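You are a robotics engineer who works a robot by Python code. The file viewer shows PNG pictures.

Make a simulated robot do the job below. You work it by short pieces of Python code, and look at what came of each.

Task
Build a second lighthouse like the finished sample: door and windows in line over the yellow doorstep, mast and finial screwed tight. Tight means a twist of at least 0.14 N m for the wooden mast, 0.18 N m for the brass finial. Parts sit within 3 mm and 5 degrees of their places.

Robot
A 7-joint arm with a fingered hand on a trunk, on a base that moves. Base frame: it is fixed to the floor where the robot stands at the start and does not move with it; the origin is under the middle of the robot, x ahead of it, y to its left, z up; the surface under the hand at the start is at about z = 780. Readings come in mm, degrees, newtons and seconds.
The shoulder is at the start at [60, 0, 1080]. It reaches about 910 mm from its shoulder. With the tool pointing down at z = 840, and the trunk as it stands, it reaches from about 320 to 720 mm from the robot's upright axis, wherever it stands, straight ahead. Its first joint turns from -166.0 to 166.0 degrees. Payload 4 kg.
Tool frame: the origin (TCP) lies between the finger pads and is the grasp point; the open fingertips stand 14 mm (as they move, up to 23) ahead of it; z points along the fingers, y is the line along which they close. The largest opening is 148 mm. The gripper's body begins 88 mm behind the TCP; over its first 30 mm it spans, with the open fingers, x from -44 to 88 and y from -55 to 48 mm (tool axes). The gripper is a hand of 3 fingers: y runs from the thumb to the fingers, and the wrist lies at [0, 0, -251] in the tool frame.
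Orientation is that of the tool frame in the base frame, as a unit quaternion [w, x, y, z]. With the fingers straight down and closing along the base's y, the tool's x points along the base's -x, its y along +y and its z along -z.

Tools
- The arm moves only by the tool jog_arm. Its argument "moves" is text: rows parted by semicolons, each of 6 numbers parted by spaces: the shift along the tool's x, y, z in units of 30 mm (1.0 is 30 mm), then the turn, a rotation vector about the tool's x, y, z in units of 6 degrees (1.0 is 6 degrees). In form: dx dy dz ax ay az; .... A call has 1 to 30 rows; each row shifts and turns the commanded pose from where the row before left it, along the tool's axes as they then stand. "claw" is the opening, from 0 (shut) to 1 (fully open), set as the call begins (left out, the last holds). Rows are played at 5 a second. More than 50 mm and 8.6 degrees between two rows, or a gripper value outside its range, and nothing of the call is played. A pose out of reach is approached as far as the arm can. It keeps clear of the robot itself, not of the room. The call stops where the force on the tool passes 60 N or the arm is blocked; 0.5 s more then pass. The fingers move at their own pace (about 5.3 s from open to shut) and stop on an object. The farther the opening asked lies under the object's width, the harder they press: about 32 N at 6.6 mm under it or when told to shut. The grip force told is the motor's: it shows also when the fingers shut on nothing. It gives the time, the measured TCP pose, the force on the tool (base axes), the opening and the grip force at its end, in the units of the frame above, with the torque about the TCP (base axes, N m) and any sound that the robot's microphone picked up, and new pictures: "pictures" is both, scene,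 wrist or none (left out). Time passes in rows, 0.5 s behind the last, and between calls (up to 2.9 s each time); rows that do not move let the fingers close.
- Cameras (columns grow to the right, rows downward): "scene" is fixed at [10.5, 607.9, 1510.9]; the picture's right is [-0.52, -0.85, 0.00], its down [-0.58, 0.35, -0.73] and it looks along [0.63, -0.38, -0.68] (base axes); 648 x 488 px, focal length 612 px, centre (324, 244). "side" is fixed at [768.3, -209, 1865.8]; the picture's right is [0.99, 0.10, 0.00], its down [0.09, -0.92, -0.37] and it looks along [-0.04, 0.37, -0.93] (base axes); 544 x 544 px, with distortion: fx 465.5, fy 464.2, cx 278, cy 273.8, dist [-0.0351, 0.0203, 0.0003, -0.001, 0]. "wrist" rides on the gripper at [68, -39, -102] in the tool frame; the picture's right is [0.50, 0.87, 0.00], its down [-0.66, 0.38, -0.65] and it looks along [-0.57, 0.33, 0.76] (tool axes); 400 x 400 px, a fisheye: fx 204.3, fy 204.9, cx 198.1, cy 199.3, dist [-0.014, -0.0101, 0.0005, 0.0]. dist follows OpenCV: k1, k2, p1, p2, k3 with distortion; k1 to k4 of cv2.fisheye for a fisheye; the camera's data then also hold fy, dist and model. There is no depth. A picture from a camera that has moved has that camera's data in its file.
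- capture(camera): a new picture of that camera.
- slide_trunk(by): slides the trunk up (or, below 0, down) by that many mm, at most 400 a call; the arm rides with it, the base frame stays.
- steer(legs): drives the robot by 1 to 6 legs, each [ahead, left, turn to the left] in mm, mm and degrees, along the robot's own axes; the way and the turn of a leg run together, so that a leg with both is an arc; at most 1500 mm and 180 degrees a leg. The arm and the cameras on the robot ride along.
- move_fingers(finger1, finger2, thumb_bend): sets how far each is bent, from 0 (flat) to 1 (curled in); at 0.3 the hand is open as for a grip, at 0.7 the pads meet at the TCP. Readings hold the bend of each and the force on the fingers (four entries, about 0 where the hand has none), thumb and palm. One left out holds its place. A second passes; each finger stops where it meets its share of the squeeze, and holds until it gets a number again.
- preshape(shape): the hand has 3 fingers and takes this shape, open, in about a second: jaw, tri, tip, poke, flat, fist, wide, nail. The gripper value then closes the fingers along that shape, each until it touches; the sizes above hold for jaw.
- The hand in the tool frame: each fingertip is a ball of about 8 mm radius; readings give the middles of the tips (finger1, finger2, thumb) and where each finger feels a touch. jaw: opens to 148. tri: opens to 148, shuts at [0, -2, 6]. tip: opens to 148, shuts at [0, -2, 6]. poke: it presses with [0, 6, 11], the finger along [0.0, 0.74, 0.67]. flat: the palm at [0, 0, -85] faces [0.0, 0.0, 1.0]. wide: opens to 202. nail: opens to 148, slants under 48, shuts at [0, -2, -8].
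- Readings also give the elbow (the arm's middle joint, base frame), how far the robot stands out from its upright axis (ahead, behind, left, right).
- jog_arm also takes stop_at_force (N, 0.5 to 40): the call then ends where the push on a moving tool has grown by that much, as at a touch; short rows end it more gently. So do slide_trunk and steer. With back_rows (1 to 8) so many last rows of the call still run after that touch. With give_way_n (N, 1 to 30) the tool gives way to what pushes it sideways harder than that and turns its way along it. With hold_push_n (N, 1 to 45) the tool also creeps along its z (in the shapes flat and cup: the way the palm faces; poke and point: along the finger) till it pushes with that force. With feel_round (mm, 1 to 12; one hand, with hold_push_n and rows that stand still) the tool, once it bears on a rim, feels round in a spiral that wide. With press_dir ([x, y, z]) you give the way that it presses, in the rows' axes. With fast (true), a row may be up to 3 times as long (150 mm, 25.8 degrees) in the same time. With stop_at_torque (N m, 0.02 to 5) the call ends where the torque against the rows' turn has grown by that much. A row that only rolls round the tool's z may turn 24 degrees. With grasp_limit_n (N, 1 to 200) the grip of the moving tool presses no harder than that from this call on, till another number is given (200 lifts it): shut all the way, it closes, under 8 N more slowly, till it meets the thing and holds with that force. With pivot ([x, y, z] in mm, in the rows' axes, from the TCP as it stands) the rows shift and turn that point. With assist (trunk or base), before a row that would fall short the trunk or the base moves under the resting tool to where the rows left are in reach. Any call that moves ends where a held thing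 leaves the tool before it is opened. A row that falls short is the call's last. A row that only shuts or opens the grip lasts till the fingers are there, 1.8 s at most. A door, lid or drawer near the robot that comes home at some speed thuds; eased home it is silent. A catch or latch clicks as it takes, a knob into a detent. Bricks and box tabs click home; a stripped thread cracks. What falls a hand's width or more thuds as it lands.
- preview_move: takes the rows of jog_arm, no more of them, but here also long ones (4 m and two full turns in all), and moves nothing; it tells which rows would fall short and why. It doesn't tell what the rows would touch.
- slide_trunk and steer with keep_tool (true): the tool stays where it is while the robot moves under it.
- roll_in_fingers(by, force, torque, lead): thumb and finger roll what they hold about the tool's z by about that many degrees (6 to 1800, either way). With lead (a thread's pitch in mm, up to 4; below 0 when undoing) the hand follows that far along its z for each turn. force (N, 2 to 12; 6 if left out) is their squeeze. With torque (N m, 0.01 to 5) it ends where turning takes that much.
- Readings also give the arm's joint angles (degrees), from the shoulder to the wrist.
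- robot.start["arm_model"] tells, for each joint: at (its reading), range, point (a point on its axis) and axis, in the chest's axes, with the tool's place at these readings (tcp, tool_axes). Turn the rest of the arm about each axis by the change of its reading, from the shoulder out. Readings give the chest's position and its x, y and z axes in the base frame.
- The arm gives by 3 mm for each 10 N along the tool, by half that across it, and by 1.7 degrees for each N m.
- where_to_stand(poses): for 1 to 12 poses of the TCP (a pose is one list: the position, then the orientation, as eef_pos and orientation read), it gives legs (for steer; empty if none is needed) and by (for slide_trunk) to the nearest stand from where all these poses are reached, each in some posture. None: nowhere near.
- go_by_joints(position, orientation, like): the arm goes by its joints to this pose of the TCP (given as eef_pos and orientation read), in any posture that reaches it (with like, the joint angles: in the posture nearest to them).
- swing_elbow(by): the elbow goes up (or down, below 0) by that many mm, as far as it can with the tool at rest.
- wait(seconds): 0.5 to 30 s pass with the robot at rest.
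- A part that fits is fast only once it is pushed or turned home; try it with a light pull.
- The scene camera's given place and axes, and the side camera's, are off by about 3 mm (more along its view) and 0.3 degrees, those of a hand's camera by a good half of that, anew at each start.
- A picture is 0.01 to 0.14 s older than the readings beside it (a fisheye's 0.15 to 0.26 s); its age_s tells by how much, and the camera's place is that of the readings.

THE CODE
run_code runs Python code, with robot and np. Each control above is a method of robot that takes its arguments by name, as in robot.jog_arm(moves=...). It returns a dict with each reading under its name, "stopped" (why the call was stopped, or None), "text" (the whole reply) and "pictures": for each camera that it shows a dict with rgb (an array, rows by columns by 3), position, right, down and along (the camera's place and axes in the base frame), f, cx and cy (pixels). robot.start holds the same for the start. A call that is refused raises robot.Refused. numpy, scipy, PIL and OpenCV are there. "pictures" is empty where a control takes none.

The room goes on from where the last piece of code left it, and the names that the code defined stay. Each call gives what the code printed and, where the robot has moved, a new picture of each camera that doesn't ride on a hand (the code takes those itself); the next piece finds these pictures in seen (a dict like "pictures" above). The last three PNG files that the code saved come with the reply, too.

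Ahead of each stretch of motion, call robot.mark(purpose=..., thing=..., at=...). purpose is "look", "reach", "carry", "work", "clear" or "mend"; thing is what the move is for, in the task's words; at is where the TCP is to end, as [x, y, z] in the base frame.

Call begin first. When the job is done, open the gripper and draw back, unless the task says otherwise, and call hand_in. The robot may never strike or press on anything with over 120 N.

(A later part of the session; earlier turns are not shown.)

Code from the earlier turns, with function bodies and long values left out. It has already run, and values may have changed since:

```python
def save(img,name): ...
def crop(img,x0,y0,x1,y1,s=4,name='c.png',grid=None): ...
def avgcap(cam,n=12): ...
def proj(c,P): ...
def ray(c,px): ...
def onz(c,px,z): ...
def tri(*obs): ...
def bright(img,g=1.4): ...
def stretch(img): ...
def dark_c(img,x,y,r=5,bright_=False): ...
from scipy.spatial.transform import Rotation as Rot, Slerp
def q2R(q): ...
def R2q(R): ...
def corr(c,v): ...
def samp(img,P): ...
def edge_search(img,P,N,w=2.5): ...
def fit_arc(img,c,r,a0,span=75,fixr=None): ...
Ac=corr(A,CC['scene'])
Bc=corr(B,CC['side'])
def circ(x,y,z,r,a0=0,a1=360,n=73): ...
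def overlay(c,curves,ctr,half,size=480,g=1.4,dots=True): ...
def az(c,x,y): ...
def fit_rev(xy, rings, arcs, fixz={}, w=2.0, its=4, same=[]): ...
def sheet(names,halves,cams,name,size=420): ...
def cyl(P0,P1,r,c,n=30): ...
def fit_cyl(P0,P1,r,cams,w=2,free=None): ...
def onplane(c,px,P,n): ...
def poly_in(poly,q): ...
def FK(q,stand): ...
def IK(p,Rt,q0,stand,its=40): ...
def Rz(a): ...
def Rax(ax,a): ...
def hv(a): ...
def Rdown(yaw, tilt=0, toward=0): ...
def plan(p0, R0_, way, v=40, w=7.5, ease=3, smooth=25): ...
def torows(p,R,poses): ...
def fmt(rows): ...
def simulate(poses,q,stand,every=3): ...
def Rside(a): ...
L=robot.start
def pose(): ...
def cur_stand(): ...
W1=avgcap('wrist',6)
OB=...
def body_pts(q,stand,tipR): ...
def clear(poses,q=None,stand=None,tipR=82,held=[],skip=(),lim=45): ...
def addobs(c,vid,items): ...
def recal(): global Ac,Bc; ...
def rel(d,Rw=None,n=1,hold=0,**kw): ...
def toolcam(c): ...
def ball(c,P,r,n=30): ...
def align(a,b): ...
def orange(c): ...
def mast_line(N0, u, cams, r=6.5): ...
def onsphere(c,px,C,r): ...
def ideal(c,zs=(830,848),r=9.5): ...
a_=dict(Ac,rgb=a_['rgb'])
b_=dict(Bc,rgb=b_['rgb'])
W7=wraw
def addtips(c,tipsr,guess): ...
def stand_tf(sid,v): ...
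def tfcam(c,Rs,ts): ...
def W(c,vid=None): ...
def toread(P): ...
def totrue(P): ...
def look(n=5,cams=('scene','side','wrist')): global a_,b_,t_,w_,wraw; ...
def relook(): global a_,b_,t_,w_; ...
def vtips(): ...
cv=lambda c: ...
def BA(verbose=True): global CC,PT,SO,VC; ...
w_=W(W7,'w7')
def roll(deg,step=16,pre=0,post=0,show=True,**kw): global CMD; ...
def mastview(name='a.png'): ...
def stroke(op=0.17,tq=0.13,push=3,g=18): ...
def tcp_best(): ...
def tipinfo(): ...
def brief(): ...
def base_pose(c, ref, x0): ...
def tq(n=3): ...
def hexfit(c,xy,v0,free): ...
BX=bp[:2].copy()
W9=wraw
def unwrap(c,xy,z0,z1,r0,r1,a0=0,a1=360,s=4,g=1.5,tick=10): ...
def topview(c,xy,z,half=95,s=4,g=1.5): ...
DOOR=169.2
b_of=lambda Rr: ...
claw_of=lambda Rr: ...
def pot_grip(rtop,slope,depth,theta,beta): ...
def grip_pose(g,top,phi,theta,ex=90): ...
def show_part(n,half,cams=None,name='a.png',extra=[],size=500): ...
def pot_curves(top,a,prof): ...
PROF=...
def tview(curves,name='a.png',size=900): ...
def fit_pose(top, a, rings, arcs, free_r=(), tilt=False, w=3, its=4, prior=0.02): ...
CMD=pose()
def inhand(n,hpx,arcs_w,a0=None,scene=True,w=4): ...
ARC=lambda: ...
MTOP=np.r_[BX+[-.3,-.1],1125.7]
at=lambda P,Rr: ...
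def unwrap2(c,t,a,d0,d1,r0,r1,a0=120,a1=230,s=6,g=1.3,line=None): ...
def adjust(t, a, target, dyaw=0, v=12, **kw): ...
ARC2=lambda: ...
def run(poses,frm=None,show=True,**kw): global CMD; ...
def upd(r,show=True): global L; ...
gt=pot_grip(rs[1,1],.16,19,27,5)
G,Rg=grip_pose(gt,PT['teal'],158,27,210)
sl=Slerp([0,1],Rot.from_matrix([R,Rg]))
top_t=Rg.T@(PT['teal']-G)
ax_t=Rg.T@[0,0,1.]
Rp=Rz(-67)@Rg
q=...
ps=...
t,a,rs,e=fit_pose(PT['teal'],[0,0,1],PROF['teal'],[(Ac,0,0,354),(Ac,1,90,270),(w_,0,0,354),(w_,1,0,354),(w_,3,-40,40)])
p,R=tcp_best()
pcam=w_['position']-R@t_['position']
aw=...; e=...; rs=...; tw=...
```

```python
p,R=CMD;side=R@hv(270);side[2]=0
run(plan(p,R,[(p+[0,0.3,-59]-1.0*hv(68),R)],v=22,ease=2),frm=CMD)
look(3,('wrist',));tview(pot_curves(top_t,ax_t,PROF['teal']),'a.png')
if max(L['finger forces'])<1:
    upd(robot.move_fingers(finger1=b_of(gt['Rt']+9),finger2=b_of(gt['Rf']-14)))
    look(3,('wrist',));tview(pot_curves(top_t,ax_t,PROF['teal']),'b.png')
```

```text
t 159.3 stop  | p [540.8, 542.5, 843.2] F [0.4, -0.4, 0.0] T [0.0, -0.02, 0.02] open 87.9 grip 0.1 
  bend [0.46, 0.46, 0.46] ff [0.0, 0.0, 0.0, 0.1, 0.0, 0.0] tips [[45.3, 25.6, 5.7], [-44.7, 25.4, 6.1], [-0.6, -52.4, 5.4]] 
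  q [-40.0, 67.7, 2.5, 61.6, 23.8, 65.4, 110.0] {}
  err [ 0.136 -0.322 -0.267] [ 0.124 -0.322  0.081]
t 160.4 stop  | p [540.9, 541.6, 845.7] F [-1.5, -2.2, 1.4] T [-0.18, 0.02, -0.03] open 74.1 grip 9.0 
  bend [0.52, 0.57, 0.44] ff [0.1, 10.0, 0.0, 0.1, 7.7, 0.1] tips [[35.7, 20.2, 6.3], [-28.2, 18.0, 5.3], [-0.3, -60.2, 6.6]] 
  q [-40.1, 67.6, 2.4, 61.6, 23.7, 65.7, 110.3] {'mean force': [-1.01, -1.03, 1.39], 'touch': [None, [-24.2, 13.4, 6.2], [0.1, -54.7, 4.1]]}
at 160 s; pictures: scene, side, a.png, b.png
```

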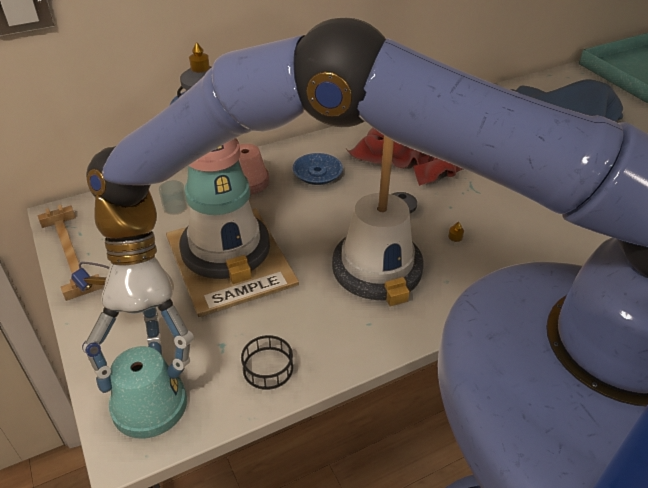

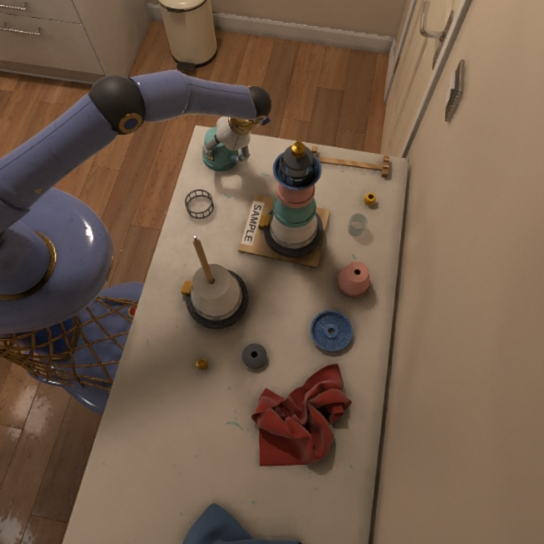

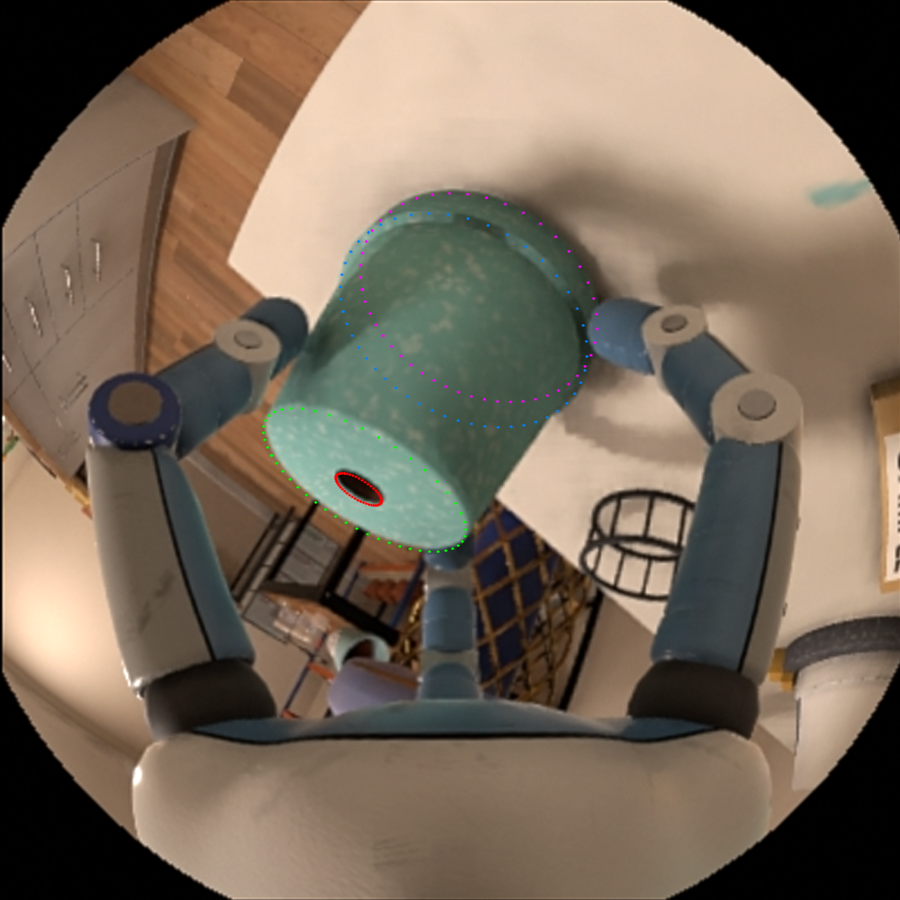

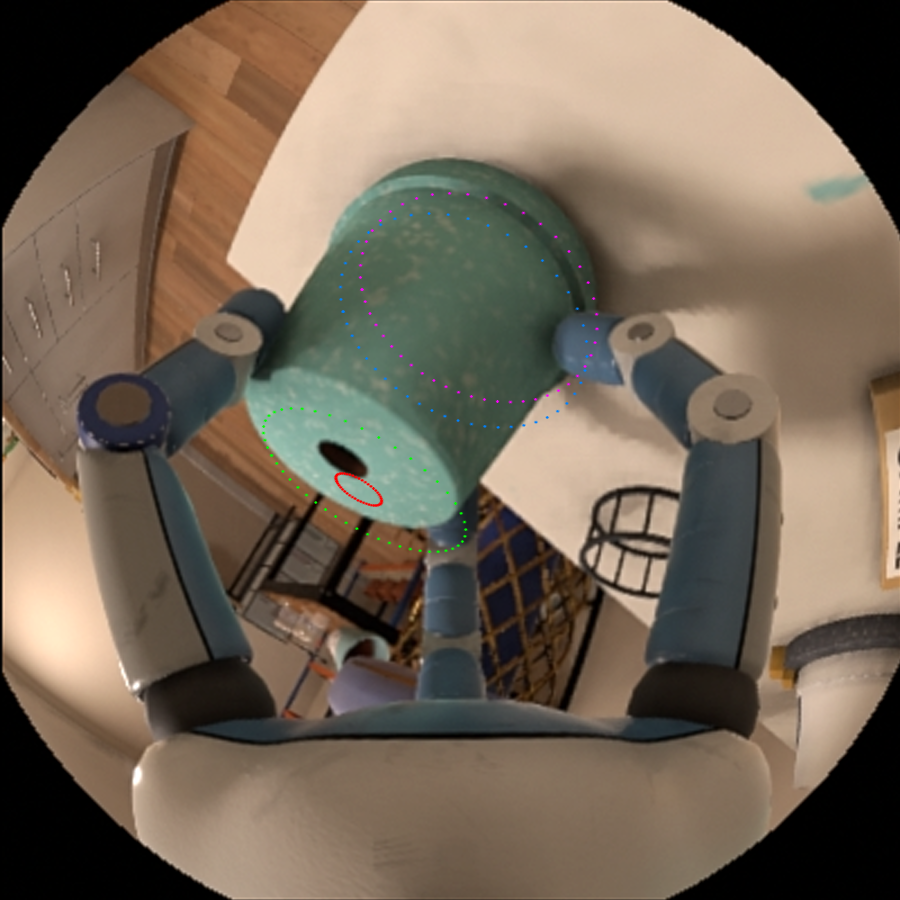

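```python
upd(robot.move_fingers(thumb_bend=0.47))
if min(L['finger forces'][1],L['finger forces'][4])>11:
    robot.mark(purpose='carry',thing='teal pot with a window',at=at((*BX,983),Rp)[0].tolist())
    p,R=CMD;run(plan(p,R,[(p+[0,0,22],R)],v=10,ease=2)+[(p+[0,0,22],R)]*2,frm=CMD)
look(4);tview(pot_curves(top_t,ax_t,PROF['teal']),'b.png')
```

```text
t 161.4 stop  | p [540.7, 543.4, 845.5] F [-0.3, 0.6, 3.0] T [0.2, 0.0, 0.05] open 54.2 grip 11.5 
  bend [0.52, 0.44, 0.52] ff [0.0, 10.0, 0.0, 0.0, 12.2, 0.1] tips [[35.7, 20.2, 6.3], [-47.5, 29.3, 7.3], [-0.2, -39.1, 4.7]] 
  q [-39.8, 67.4, 2.6, 61.9, 23.9, 65.1, 109.7] {'mean force': [0.2, 1.03, 3.3], 'touch': [None, [-43.9, 25.3, 8.4], [-1.6, -32.0, 4.9]]}
at 161 s; pictures: scene, side, b.png
```

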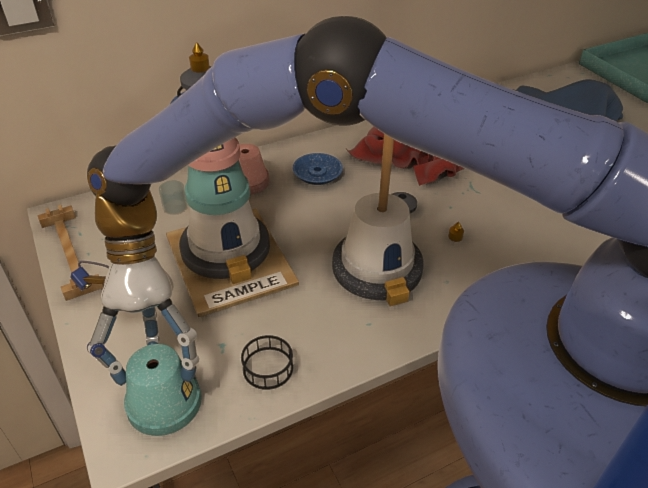

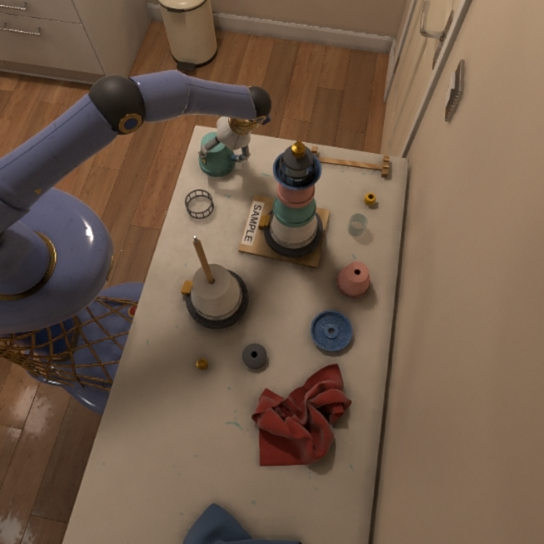

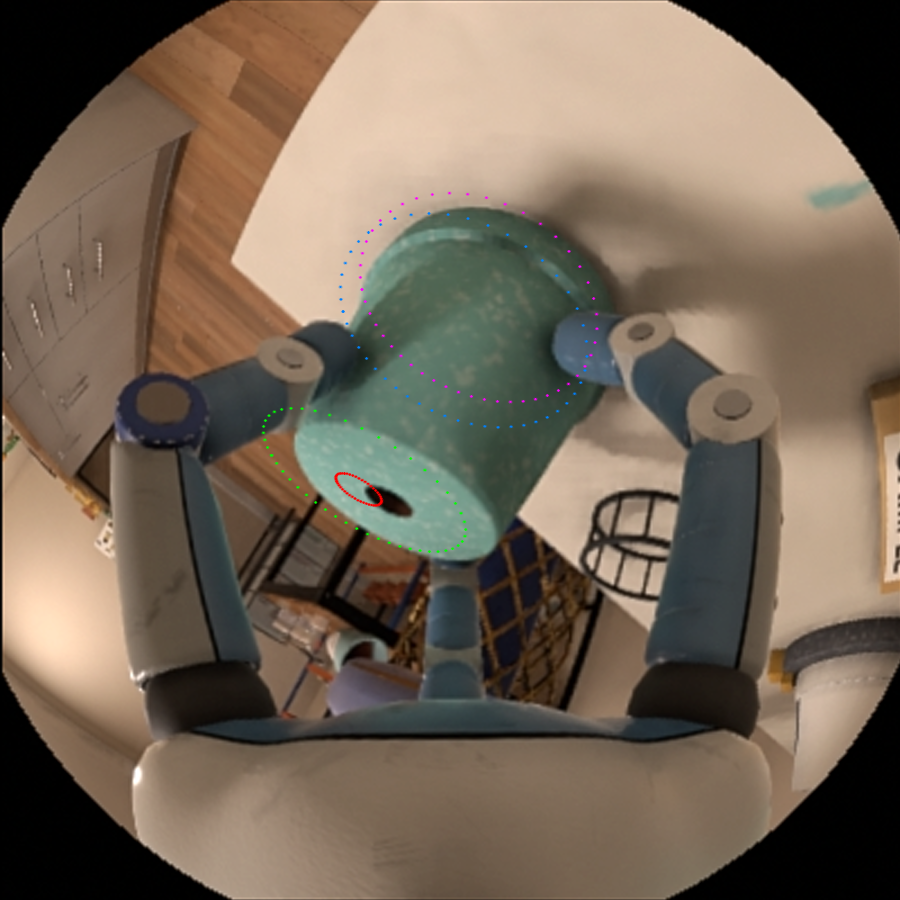

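```python
robot.mark(purpose='carry',thing='teal pot with a window',at=at((*BX,983),Rp)[0].tolist())
tprev=t_
p,R=CMD;run(plan(p,R,[(p+[0,0,22],R)],v=10,ease=2)+[(p+[0,0,22],R)]*3,frm=CMD)
look(4);save(np.hstack([crop(bright(c['rgb'],1.3),80,50,320,300,3,None,20) for c in(tprev,t_)]),'a.png')
def held_pose(n,hpx,size=520,arcs=None):
    global t,a
    p,R=tcp_best();hp=dark_c(w_['rgb'],*hpx,14);tp=np.array(L['fingertips']);mid=(tp[1]+tp[2])/2
    d=ray(t_,hp);g=t_['position']+d*np.linalg.norm(mid+19*ax_t-t_['position'])
    ha=dark_c(a_['rgb'],*proj(a_,p+R@g)[0],10);t0,e=tri((w_,hp),(a_,ha));print('hole',t0,e,hp)
    t,a,rs,e=fit_pose(t0,[0,0,1],PROF[n],arcs or ARC(),tilt=True,w=4);print('pose',t,a,e)
    save(np.hstack([overlay(c,pot_curves(t,a,PROF[n]),t-[0,0,30],h,size) for c,h in((a_,60),(b_,45),(w_,105))]),'b.png')
held_pose('teal',(174,224))
```

```text
t 163.0 stop  | p [540.2, 542.8, 865.6] F [-0.2, -0.4, -2.2] T [-0.04, -0.08, 0.02] open 53.9 grip 10.5 
  bend [0.52, 0.44, 0.52] ff [0.0, 10.8, 0.1, 0.0, 10.9, 0.0] tips [[35.7, 20.2, 6.3], [-47.0, 28.3, 8.2], [-0.2, -39.1, 4.7]] 
  q [-40.1, 65.0, 2.3, 62.7, 23.6, 66.7, 110.7] {'mean force': [0.08, -0.04, -2.34], 'touch': [None, [-43.8, 24.9, 7.4], [-2.8, -34.1, 4.5]]}
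  err [-0.464 -0.022  0.133] [ 0.001 -0.354  0.097]
hole [522.279 543.161 888.545] [array([0.33, 0.32]), array([-0.2 ,  0.16])] [170.722 220.433]
pose [522.479 543.238 888.612] [0.045 0.002 0.999] 0.3504762990663302
at 163 s; pictures: scene, side, a.png, b.png
```

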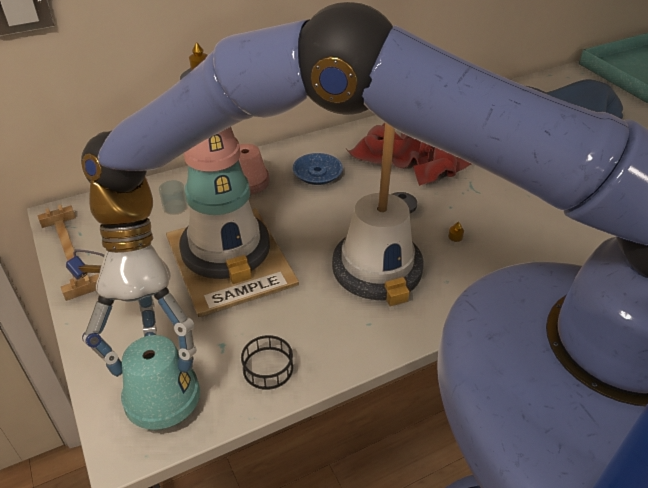

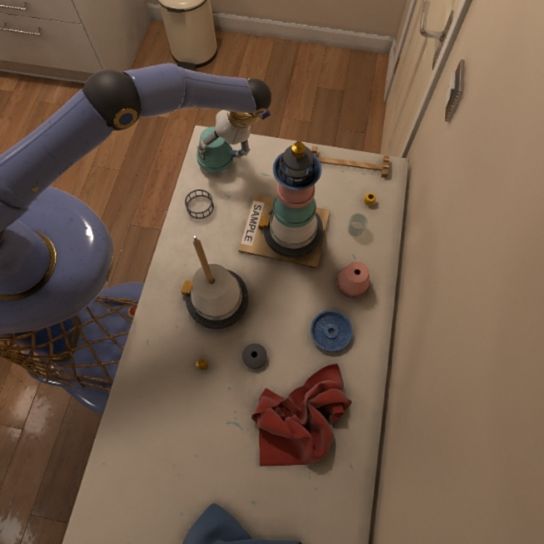

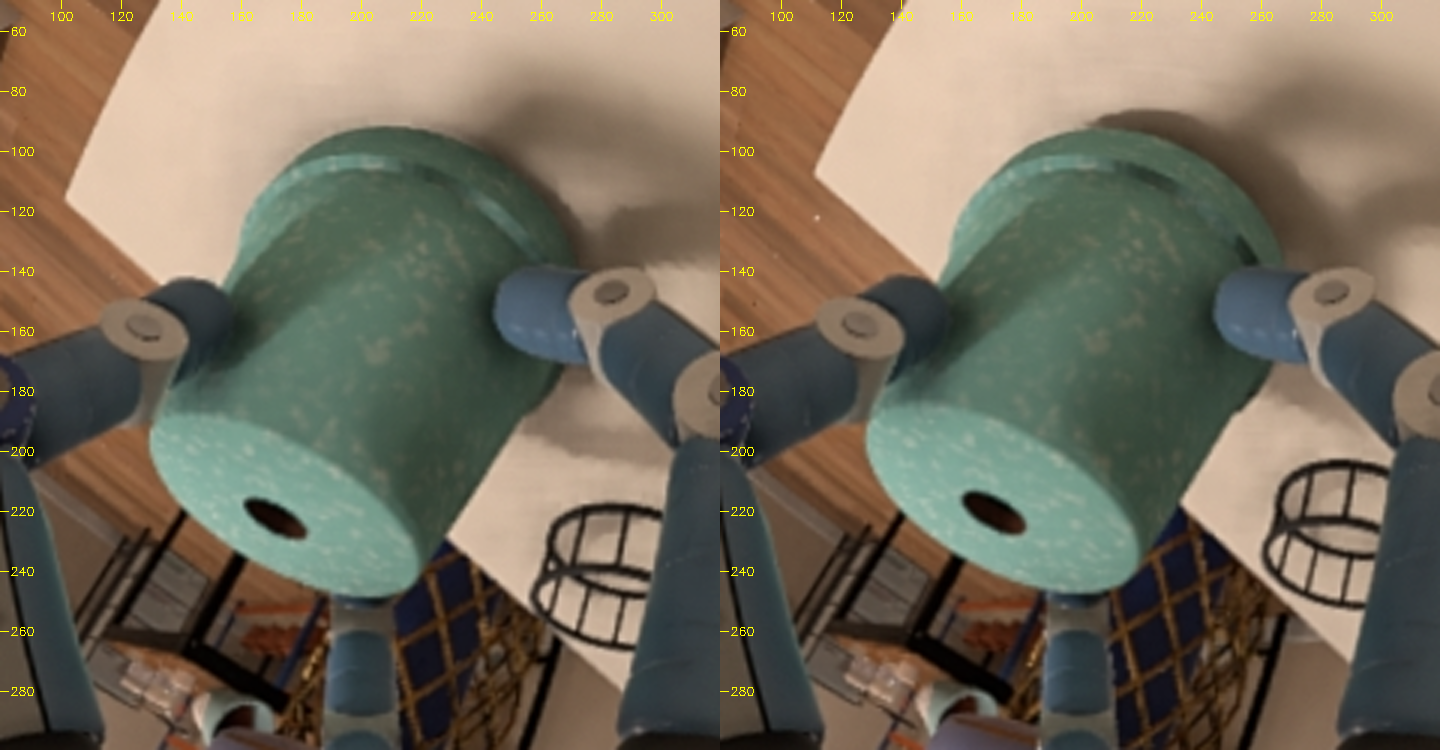

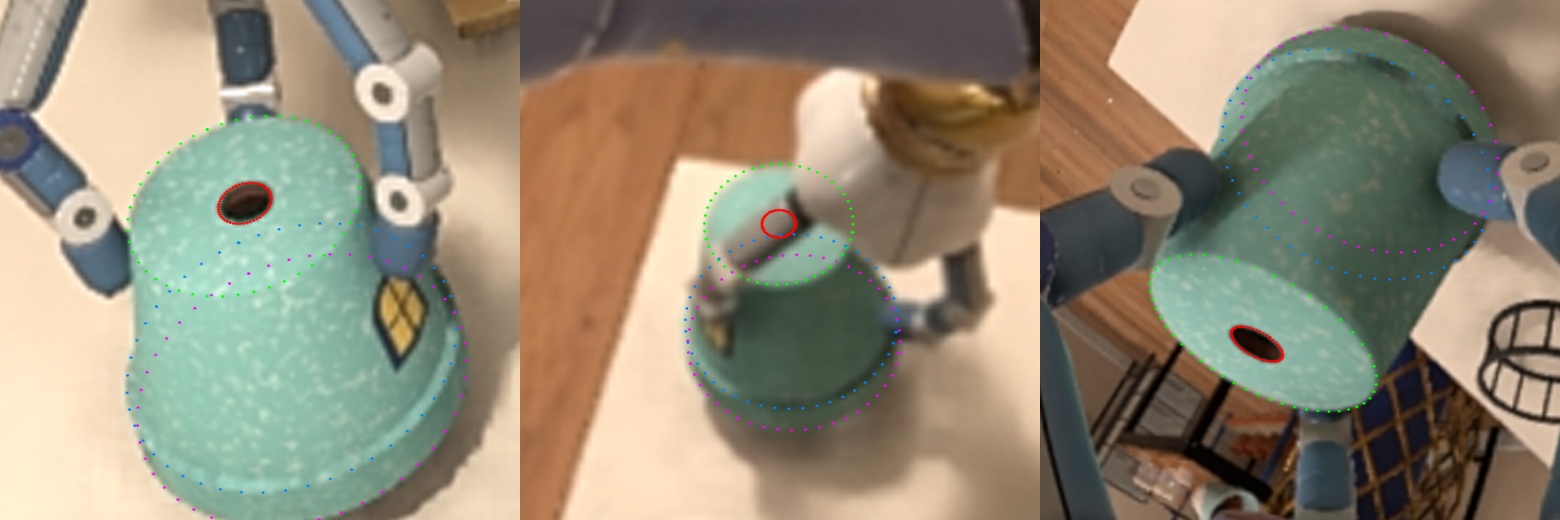

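```python
p,R=tcp_best();top_t=R.T@(t-p);ax_t=R.T@a;m=top_t+ax_t*(-85-top_t[2])/ax_t[2];print(top_t,ax_t,m,np.linalg.norm(m[:2]))
save(unwrap2(a_,t,a,0,71,33.5,46,170,280),'a.png')
Rv=align(a,np.array([0,0,1.]))@R;dy=-60;Rp=Rz(dy)@Rv
ps=plan(p,R,[at(t+[0,0,60],Rv),at((540,410,1170),Rz(dy*.5)@Rv),at((570,260,1235),Rz(dy*.9)@Rv),at((*BX,1235),Rp),at((*BX,1140),Rp)],v=30,w=6,ease=4)
def rim(d,r): return [(top_t-ax_t*d+r*np.cross(ax_t,hv(k))/np.linalg.norm(np.cross(ax_t,hv(k))),2) for k in range(0,360,15)]
del OB['teal']
clear(ps,tipR=[41,55,39],held=rim(87.5,50));pv=robot.preview_move(moves=fmt(torows(p,R,ps)[:30]))['text'];print(pv)
```

```text
[-25.077  -6.832 -13.098] [-0.346 -0.224 -0.911] [-52.354 -24.498 -85.   ] 57.80170072146722
rows 28 ikerr 0.0 qend [ -9.  15. -24. 104.  30.  74. 115.] qmin [-41.   9. -24.  63.  23.  67. 111.] qmax [ -9.  64.   2. 104.  30.  86. 133.] {'table': (22, 'held', 0), 'mast': (19, 'held', 20)}
every row is in reach
fingertips at the last pose, as now bent (base frame): [[599.0, 88.0, 1095.0], [543.0, 144.0, 1121.0], [624.0, 147.0, 1122.0]]
at 163 s; pictures: scene, side, a.png
```

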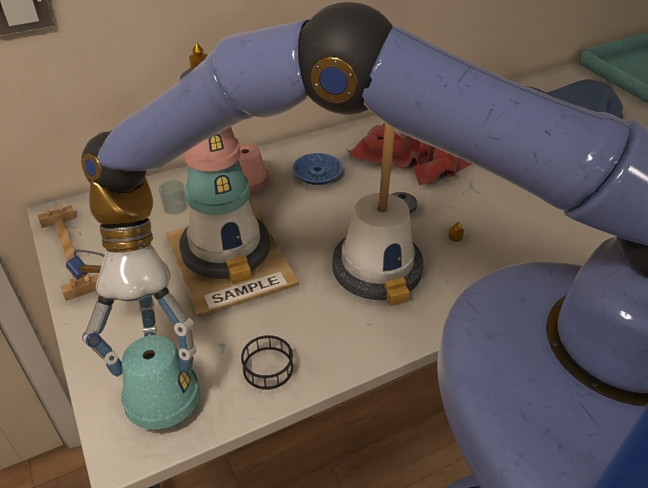

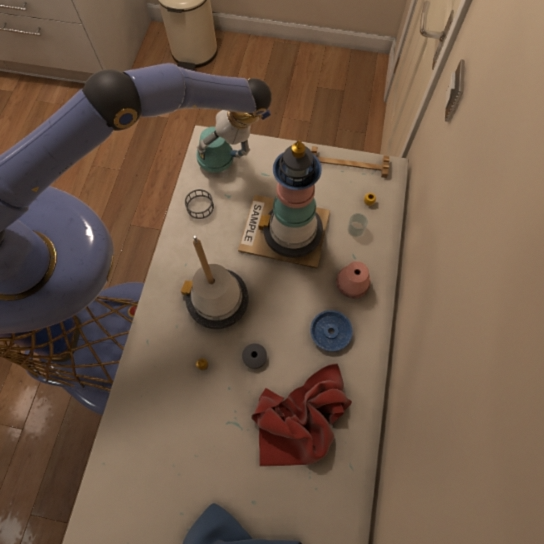

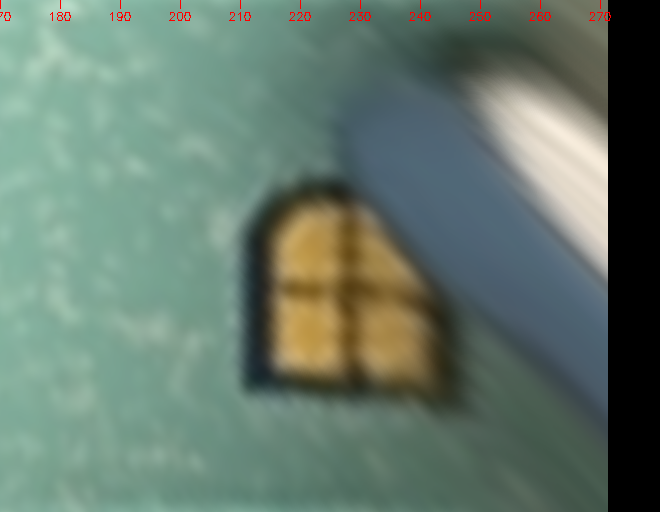

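```python
Rv=align(a*.7+np.array([0,0,.3]),np.array([0,0,1.]))@R;dy=-58;Rp=Rz(dy)@Rv
ps=plan(p,R,[at(t+[0,0,60],Rv),at((540,410,1170),Rz(dy*.5)@Rv),at((570,260,1235),Rz(dy*.9)@Rv),at((*BX,1235),Rp),at((*BX,1140),Rp)],v=30,w=6,ease=4)
run(ps,frm=(p,R))
look();held_pose('teal',(171,220.5))
save(unwrap2(a_,t,a,0,71,33.5,46,line=DOOR),'a.png')
```

```text
t 169.0 stop  | p [595.2, 124.7, 1116.8] F [0.3, -0.1, -2.7] T [-0.08, -0.01, 0.01] open 53.9 grip 10.8 
  bend [0.52, 0.44, 0.52] ff [0.0, 10.9, 0.0, 0.0, 10.9, 0.0] tips [[35.7, 20.2, 6.3], [-48.3, 27.4, 7.3], [-0.2, -39.1, 4.7]] 
  q [-6.7, 16.6, -21.8, 102.6, 29.8, 75.3, 113.6] {'touch': [None, [-44.4, 25.1, 7.3], [-1.7, -33.5, 4.9]]}
  err [ 0.519 -0.617 -0.815] [-0.109  0.446  0.004]
hole [ 583.454  141.538 1139.063] [array([0.26, 0.12]), array([-0.15, -0.02])] [170.924 220.387]
pose [ 583.67   141.404 1139.188] [ 0.021 -0.019  1.   ] 0.37364532042910203
at 169 s; pictures: scene, side, b.png, a.png
```

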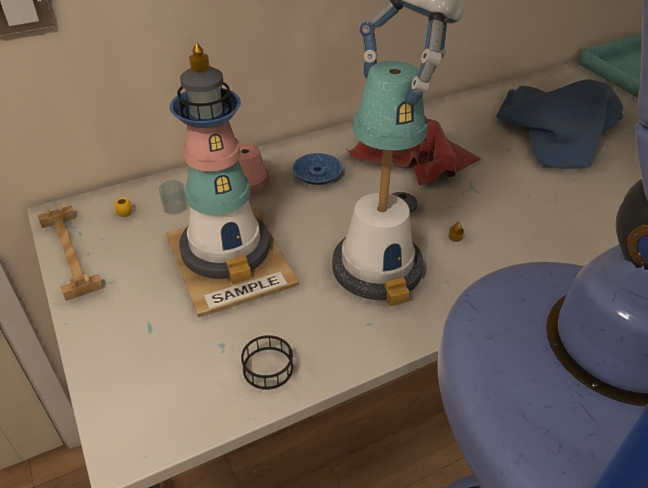

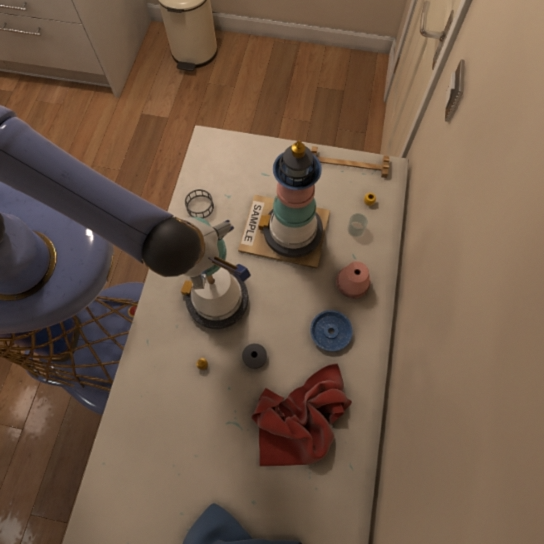

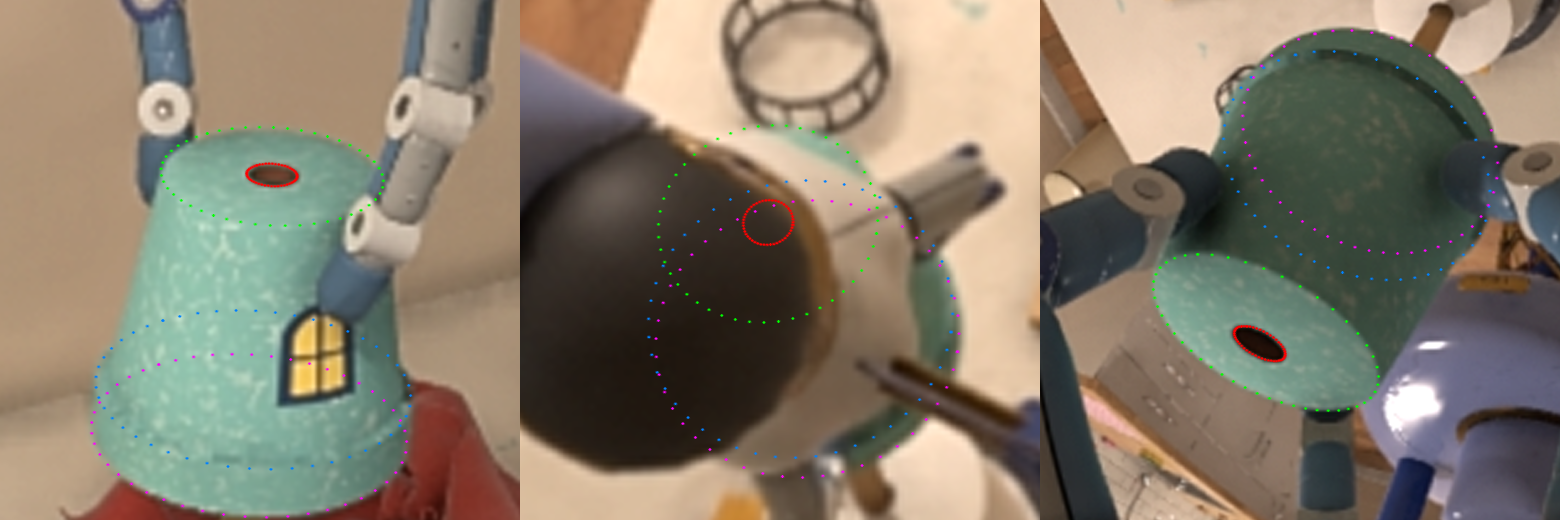

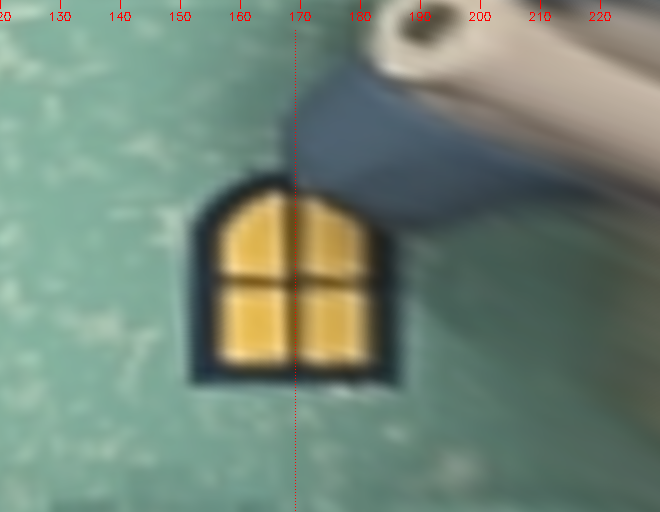

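```python
def thread(t,a,xy,z1,z2,dyaw=0,f=4):
    p,R=CMD;pt,_=tcp_best();Rc=Rz(dyaw)@align(np.array(a,float),np.array([0,0,1.]));d=np.r_[xy,z1]+Rc@(pt-t)-pt
    ps=plan(p,R,[(p+d,Rc@R)],v=5,w=2,ease=0)+plan(p+d,Rc@R,[(p+d+[0,0,z2-z1],None)],v=5,ease=0)
    return run(ps,frm=CMD,stop_at_force=f)
thread(t,[.017,-.012,1],MTOP[:2],1125,1003)
look(6)
t,a,rs,e=fit_pose((*BX,1003),[0,0,1],PROF['teal'],ARC2(),tilt=True);print(t,a,e)
save(np.hstack([overlay(c,pot_curves(t,a,PROF['teal']),t-[0,0,dz],h,520) for c,h,dz in((a_,100,0),(b_,45,50),(w_,130,20))]),'b.png')
save(unwrap2(a_,t,a,0,71,33.5,46,line=DOOR),'a.png')
```

```text
t 175.1 stop  | p [596.4, 123.3, 980.2] F [-0.2, -0.8, -3.0] T [-0.01, -0.07, 0.01] open 53.9 grip 11.6 
  bend [0.52, 0.44, 0.52] ff [0.0, 10.8, 0.0, 0.1, 10.9, 0.0] tips [[35.7, 20.2, 6.3], [-48.3, 27.4, 7.3], [-0.2, -39.1, 4.7]] 
  q [-5.2, 29.0, -20.3, 112.1, 39.6, 57.2, 98.8] {'touch': [None, [-44.2, 23.9, 8.0], [-1.9, -33.8, 4.6]]}
  err [ 0.515 -1.324 -1.621] [ 0.182  0.309 -0.023]
[ 585.311  140.166 1001.53 ] [-0.003 -0.003  1.   ] 0.41722082973875635
at 175 s; pictures: scene, side, b.png, a.png
```

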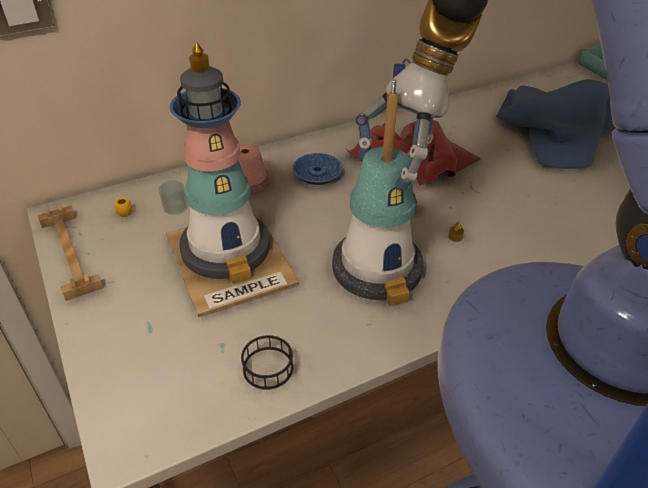

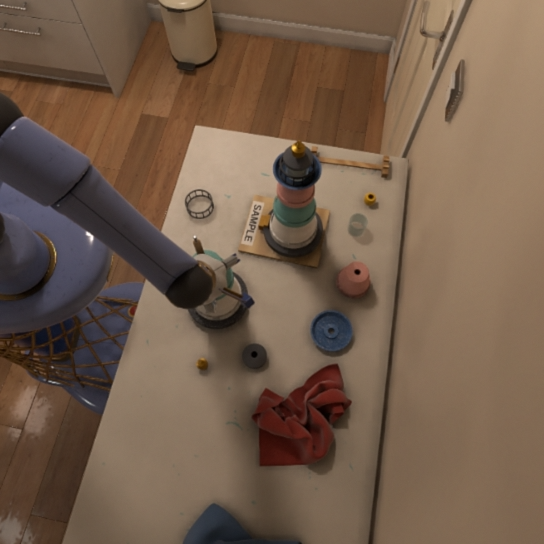

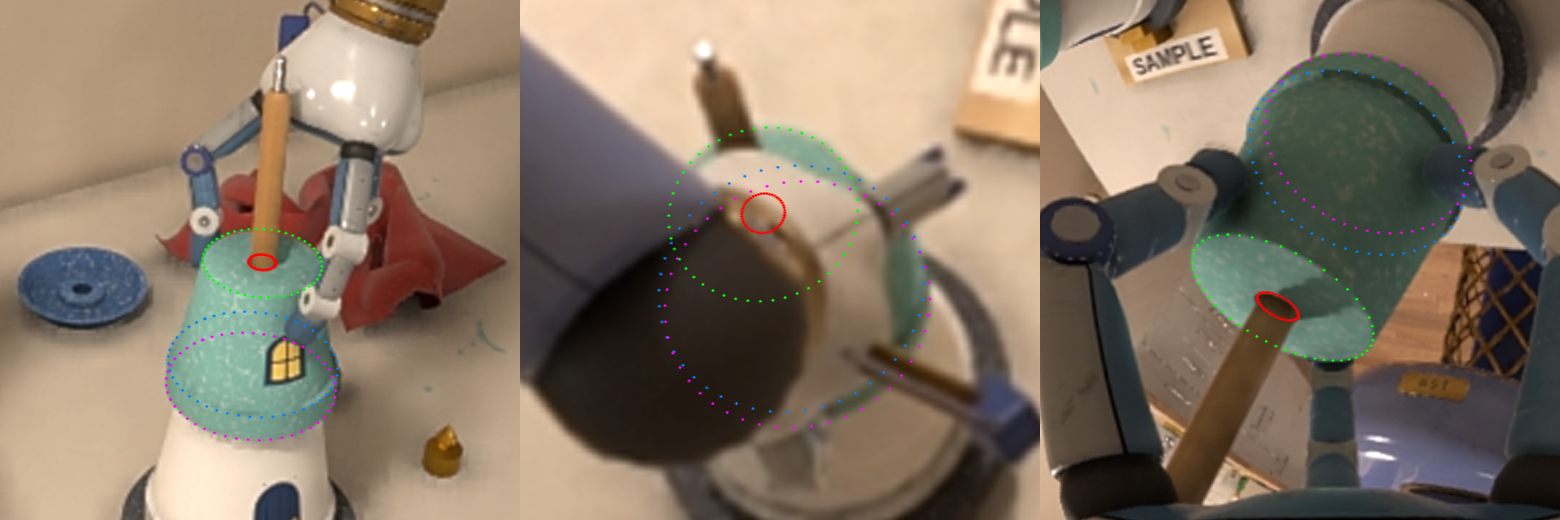

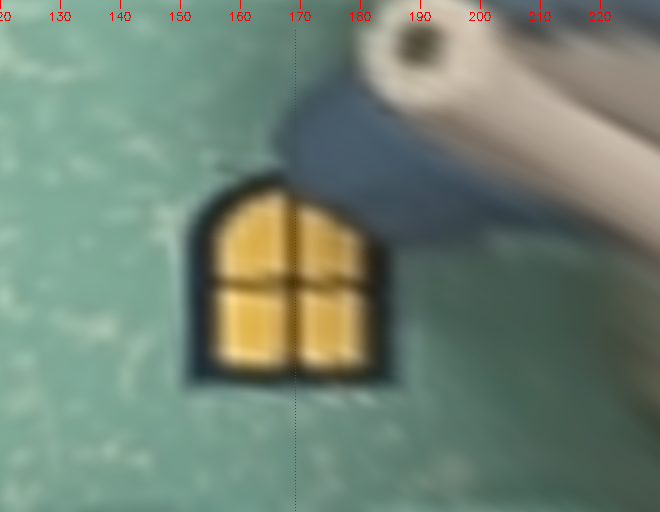

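```python
r=rel([0,0.5,-27],n=13,stop_at_force=5)
look(6)
t,a,rs,e=fit_pose((*BX,984),[0,0,1],PROF['teal'],ARC2(),tilt=True);print(t,a,e)
ts,as_,rs,e=fit_pose((*PT['sampletip'][:2],991.5),[0,0,1],PROF['teal'],[(Ac,3,-80,80),(Bc,3,-70,70)]);print('sample teal',ts,e)
ts,as_,rs,e=fit_pose((*PT['sampletip'][:2],914),[0,0,1],PROF['white'],[(Ac,3,-80,10),(Ac,3,50,80),(Bc,3,-70,70)]);print('sample white',ts,e)
save(np.hstack([overlay(c,pot_curves(t,a,PROF['teal']),t-[0,0,dz],h,520) for c,h,dz in((a_,100,0),(b_,45,50),(w_,130,20))]),'b.png')
```

```text
t 177.8 stop stopped in row 11: the force on the tool changed by as much as was ask | p [597.6, 124.4, 961.5] F [-0.8, 0.0, -0.8] T [-0.02, -0.03, 0.0] open 53.9 grip 11.1 
  bend [0.52, 0.44, 0.52] ff [0.0, 11.1, 0.0, 0.0, 10.8, 0.0] tips [[35.7, 20.2, 6.3], [-48.3, 27.4, 7.3], [-0.2, -39.1, 4.7]] 
  q [-4.5, 31.1, -19.4, 112.6, 41.2, 55.2, 96.8] {'touch': [None, [-43.9, 23.8, 7.2], [-2.2, -32.9, 4.5]]}
[584.905 141.198 984.266] [-0.007  0.012  1.   ] 0.45053997718321614
sample teal [750.999 342.291 994.531] 0.2739056196677021
sample white [751.478 342.016 916.767] 0.2237379044148582
at 178 s; pictures: scene, side, b.png
```

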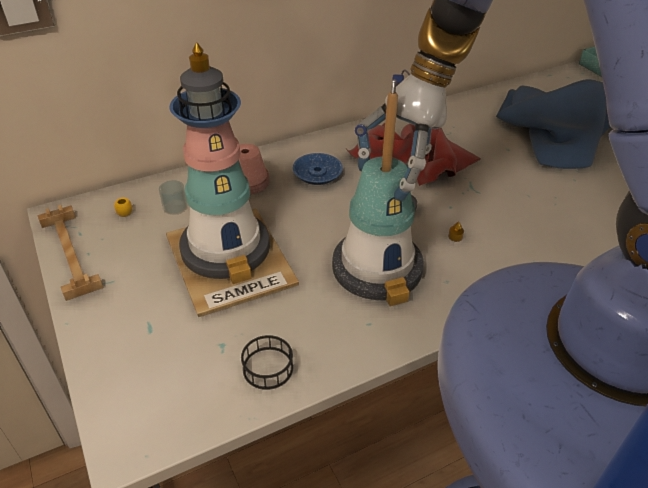

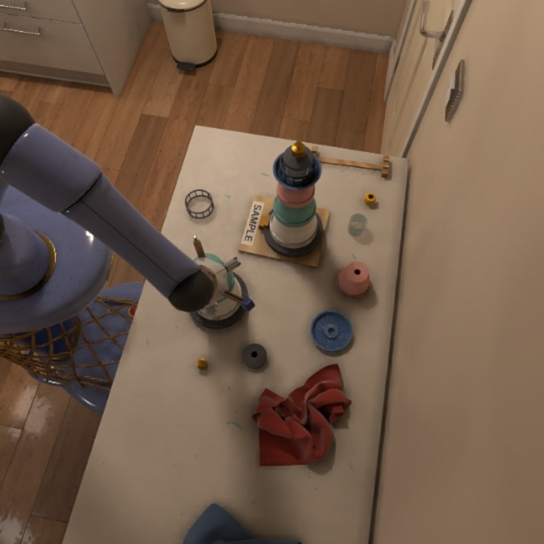

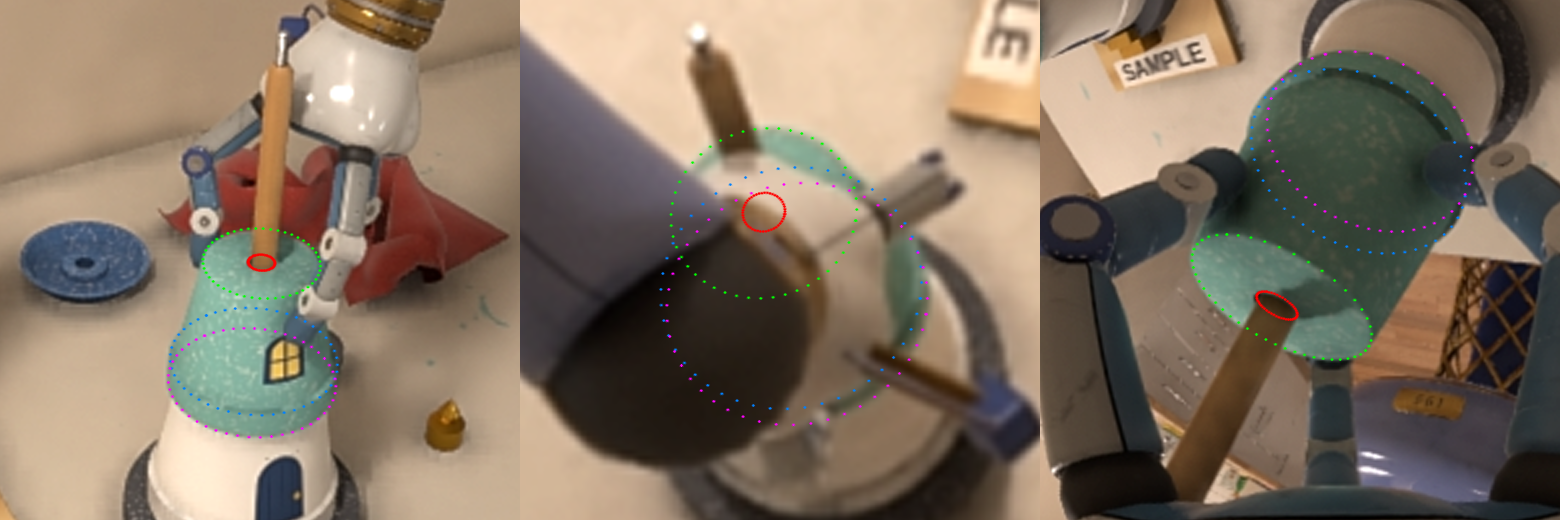

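```python
rel([0,0,-0.8],show=False)
robot.mark(purpose='clear',thing='teal pot with a window',at=(pose()[0]+[0,-10,60]).tolist())
upd(robot.move_fingers(finger1=0.47,finger2=0.39,thumb_bend=0.46))
look(5)
t,a,rs,e=fit_pose((*BX,984),[0,0,1],PROF['teal'],ARC2(),tilt=True);print(t,a,e)
save(unwrap2(a_,t,a,0,71,33.5,46,line=DOOR),'a.png')
def body_pts(q,stand,tipR):
    P,R,pts,_=FK(q,stand);S=[]
    def cap(a,b,r,nm,r2=None):
        n=int(np.linalg.norm(b-a)/15)+2;S.extend([(x,k,nm) for x,k in zip(np.linspace(a,b,n),np.linspace(r,r2 or r,n))])
    cap(pts[1],pts[3],58,'upper');cap(pts[3],pts[4],48,'fore',45);cap(pts[4],pts[5],45,'fore',38);cap(pts[5],P+R@[0,0,-130],40,'hand',47);cap(P+R@[70,-40,-106],P+R@[74,-43,-110],20,'cam')
    for a,tr in zip((30,150,270),np.broadcast_to(tipR,3)):
        u=hv(a);k=tr*.27+45;cap(P+R@(38*u+[0,0,-88]),P+R@(k*u+[0,0,-45]),11,'fing');cap(P+R@(k*u+[0,0,-45]),P+R@((tr+2)*u+[0,0,5]),11,'fing',9)
    return S,P,R
S,_,_=body_pts(np.array(L['joint angles']),cur_stand(),[50,68,55])
save(np.hstack([overlay(c,[np.vstack([ball(c,x,r,24) for x,r,n in S[::2]])],(470,100,1150),h,760) for c,h in((a_,230),(b_,140))]),'b.png')
OB['tower']=[(*BX,60,822),(*BX,51,915),(*BX,42,950),(*BX,37,985)]
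PROF['pink']=[(0,7.5),(0,26.5),(58,40),(72,40.5)]
t,a,rs,e=fit_pose(PT['pink'],[0,0,1],PROF['pink'],[(Ac,0,0,354),(Ac,1,100,200),(Bc,0,0,354),(Bc,1,-60,220),(Bc,3,-80,60),(W(W7,'w7'),1,100,260),(W(W9,'w9'),1,100,260)],free_r=(1,3),w=1.5);print(t,rs,e)
gp=pot_grip(26.5,.165,14,25,5);print(gp)
G,Rg=grip_pose(gp,PT['pink'],17,25,330);top_t=Rg.T@(PT['pink']-G);ax_t=Rg.T@[0,0,1.]
p,R=tcp_best();sl=Slerp([0,1],Rot.from_matrix([R,Rg]))
ps=plan(p,R,[(p+[0,-10,60],None),((640,50,1090),sl(.1).as_matrix()),((790,110,1060),sl(.7).as_matrix()),(G+[-10,-10,150],Rg),(G+[0,0,100],Rg),(G,Rg)])
q=clear(ps,tipR=52,lim=70,skip=('pink',));print(robot.preview_move(moves=fmt(torows(p,R,ps)))['text'])
Rp=Rz(130)@Rg
q=clear(plan(G,Rg,[at(PT['pink']+[0,0,70],Rg),at((800,150,1100),Rz(50)@Rg),at((690,140,1220),Rz(100)@Rg),at((*BX,1220),Rp),at((*BX,1045),Rp)]),q,tipR=[40,30,40],skip=('pink',),lim=60,held=rim(72,41))
```

```text
t 179.3 stop  | p [597.1, 123.7, 960.1] F [-0.2, 0.3, 0.0] T [0.02, 0.02, -0.01] open 74.4 grip 0.2 
  bend [0.47, 0.39, 0.44] ff [0.1, 0.0, 0.0, 0.1, 0.0, 0.1] tips [[44.1, 25.5, 6.4], [-57.1, 32.6, 5.7], [-0.4, -52.9, 6.2]] 
  q [-4.4, 31.4, -19.4, 112.5, 41.3, 55.1, 96.8] {'mean force': [-0.06, -0.23, 0.24]}
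[585.436 142.057 984.014] [-0.003  0.011  1.   ] 0.45445661402822446
[913.102 219.61  853.017] [[ 0.     7.5  ]
 [ 0.    26.551]
 [58.    40.   ]
 [72.    41.668]] 0.28675352550445965
{'top': array([ 0.   , 24.231, -9.048]), 'a': array([ 0.   ,  0.423, -0.906]), 'Rf': np.float64(39.75906040019206), 'Rt': np.float64(23.999999999999996), 'tdepth': np.float64(34.25589473921294), 'palm': np.float64(4.475786159608951)}
rows 19 ikerr 0.0 qend [-14.  71. -14.  58.  31.  30.  91.] qmin [-16.  25. -24.  58.  28.  30.  91.] qmax [ -1.  71. -14. 112.  40.  73. 102.] {'table': (17, 'fing', 18), 'sample': (68, 'fore', 18), 'saucer': (56, 'fing', 18), 'mast': (20, 'hand', 0), 'tower': (-8, 'fing', 0)}
every row is in reach
fingertips at the last pose, as now bent (base frame): [[933.0, 178.0, 841.0], [841.0, 196.0, 802.0], [907.0, 264.0, 841.0]]
rows 27 ikerr 0.0 qend [ 15.  34.  16.  93.   5.  76. -29.] qmin [-15.  26. -15.  53.   5.  31. -29.] qmax [ 15.  70.  17.  93.  31. 103.  92.] {'table': (8, 'held', 0), 'saucer': (49, 'held', 0), 'mast': (11, 'cam', 26), 'tower': (2, 'held', 26)}
at 179 s; pictures: scene, side, a.png, b.png
```

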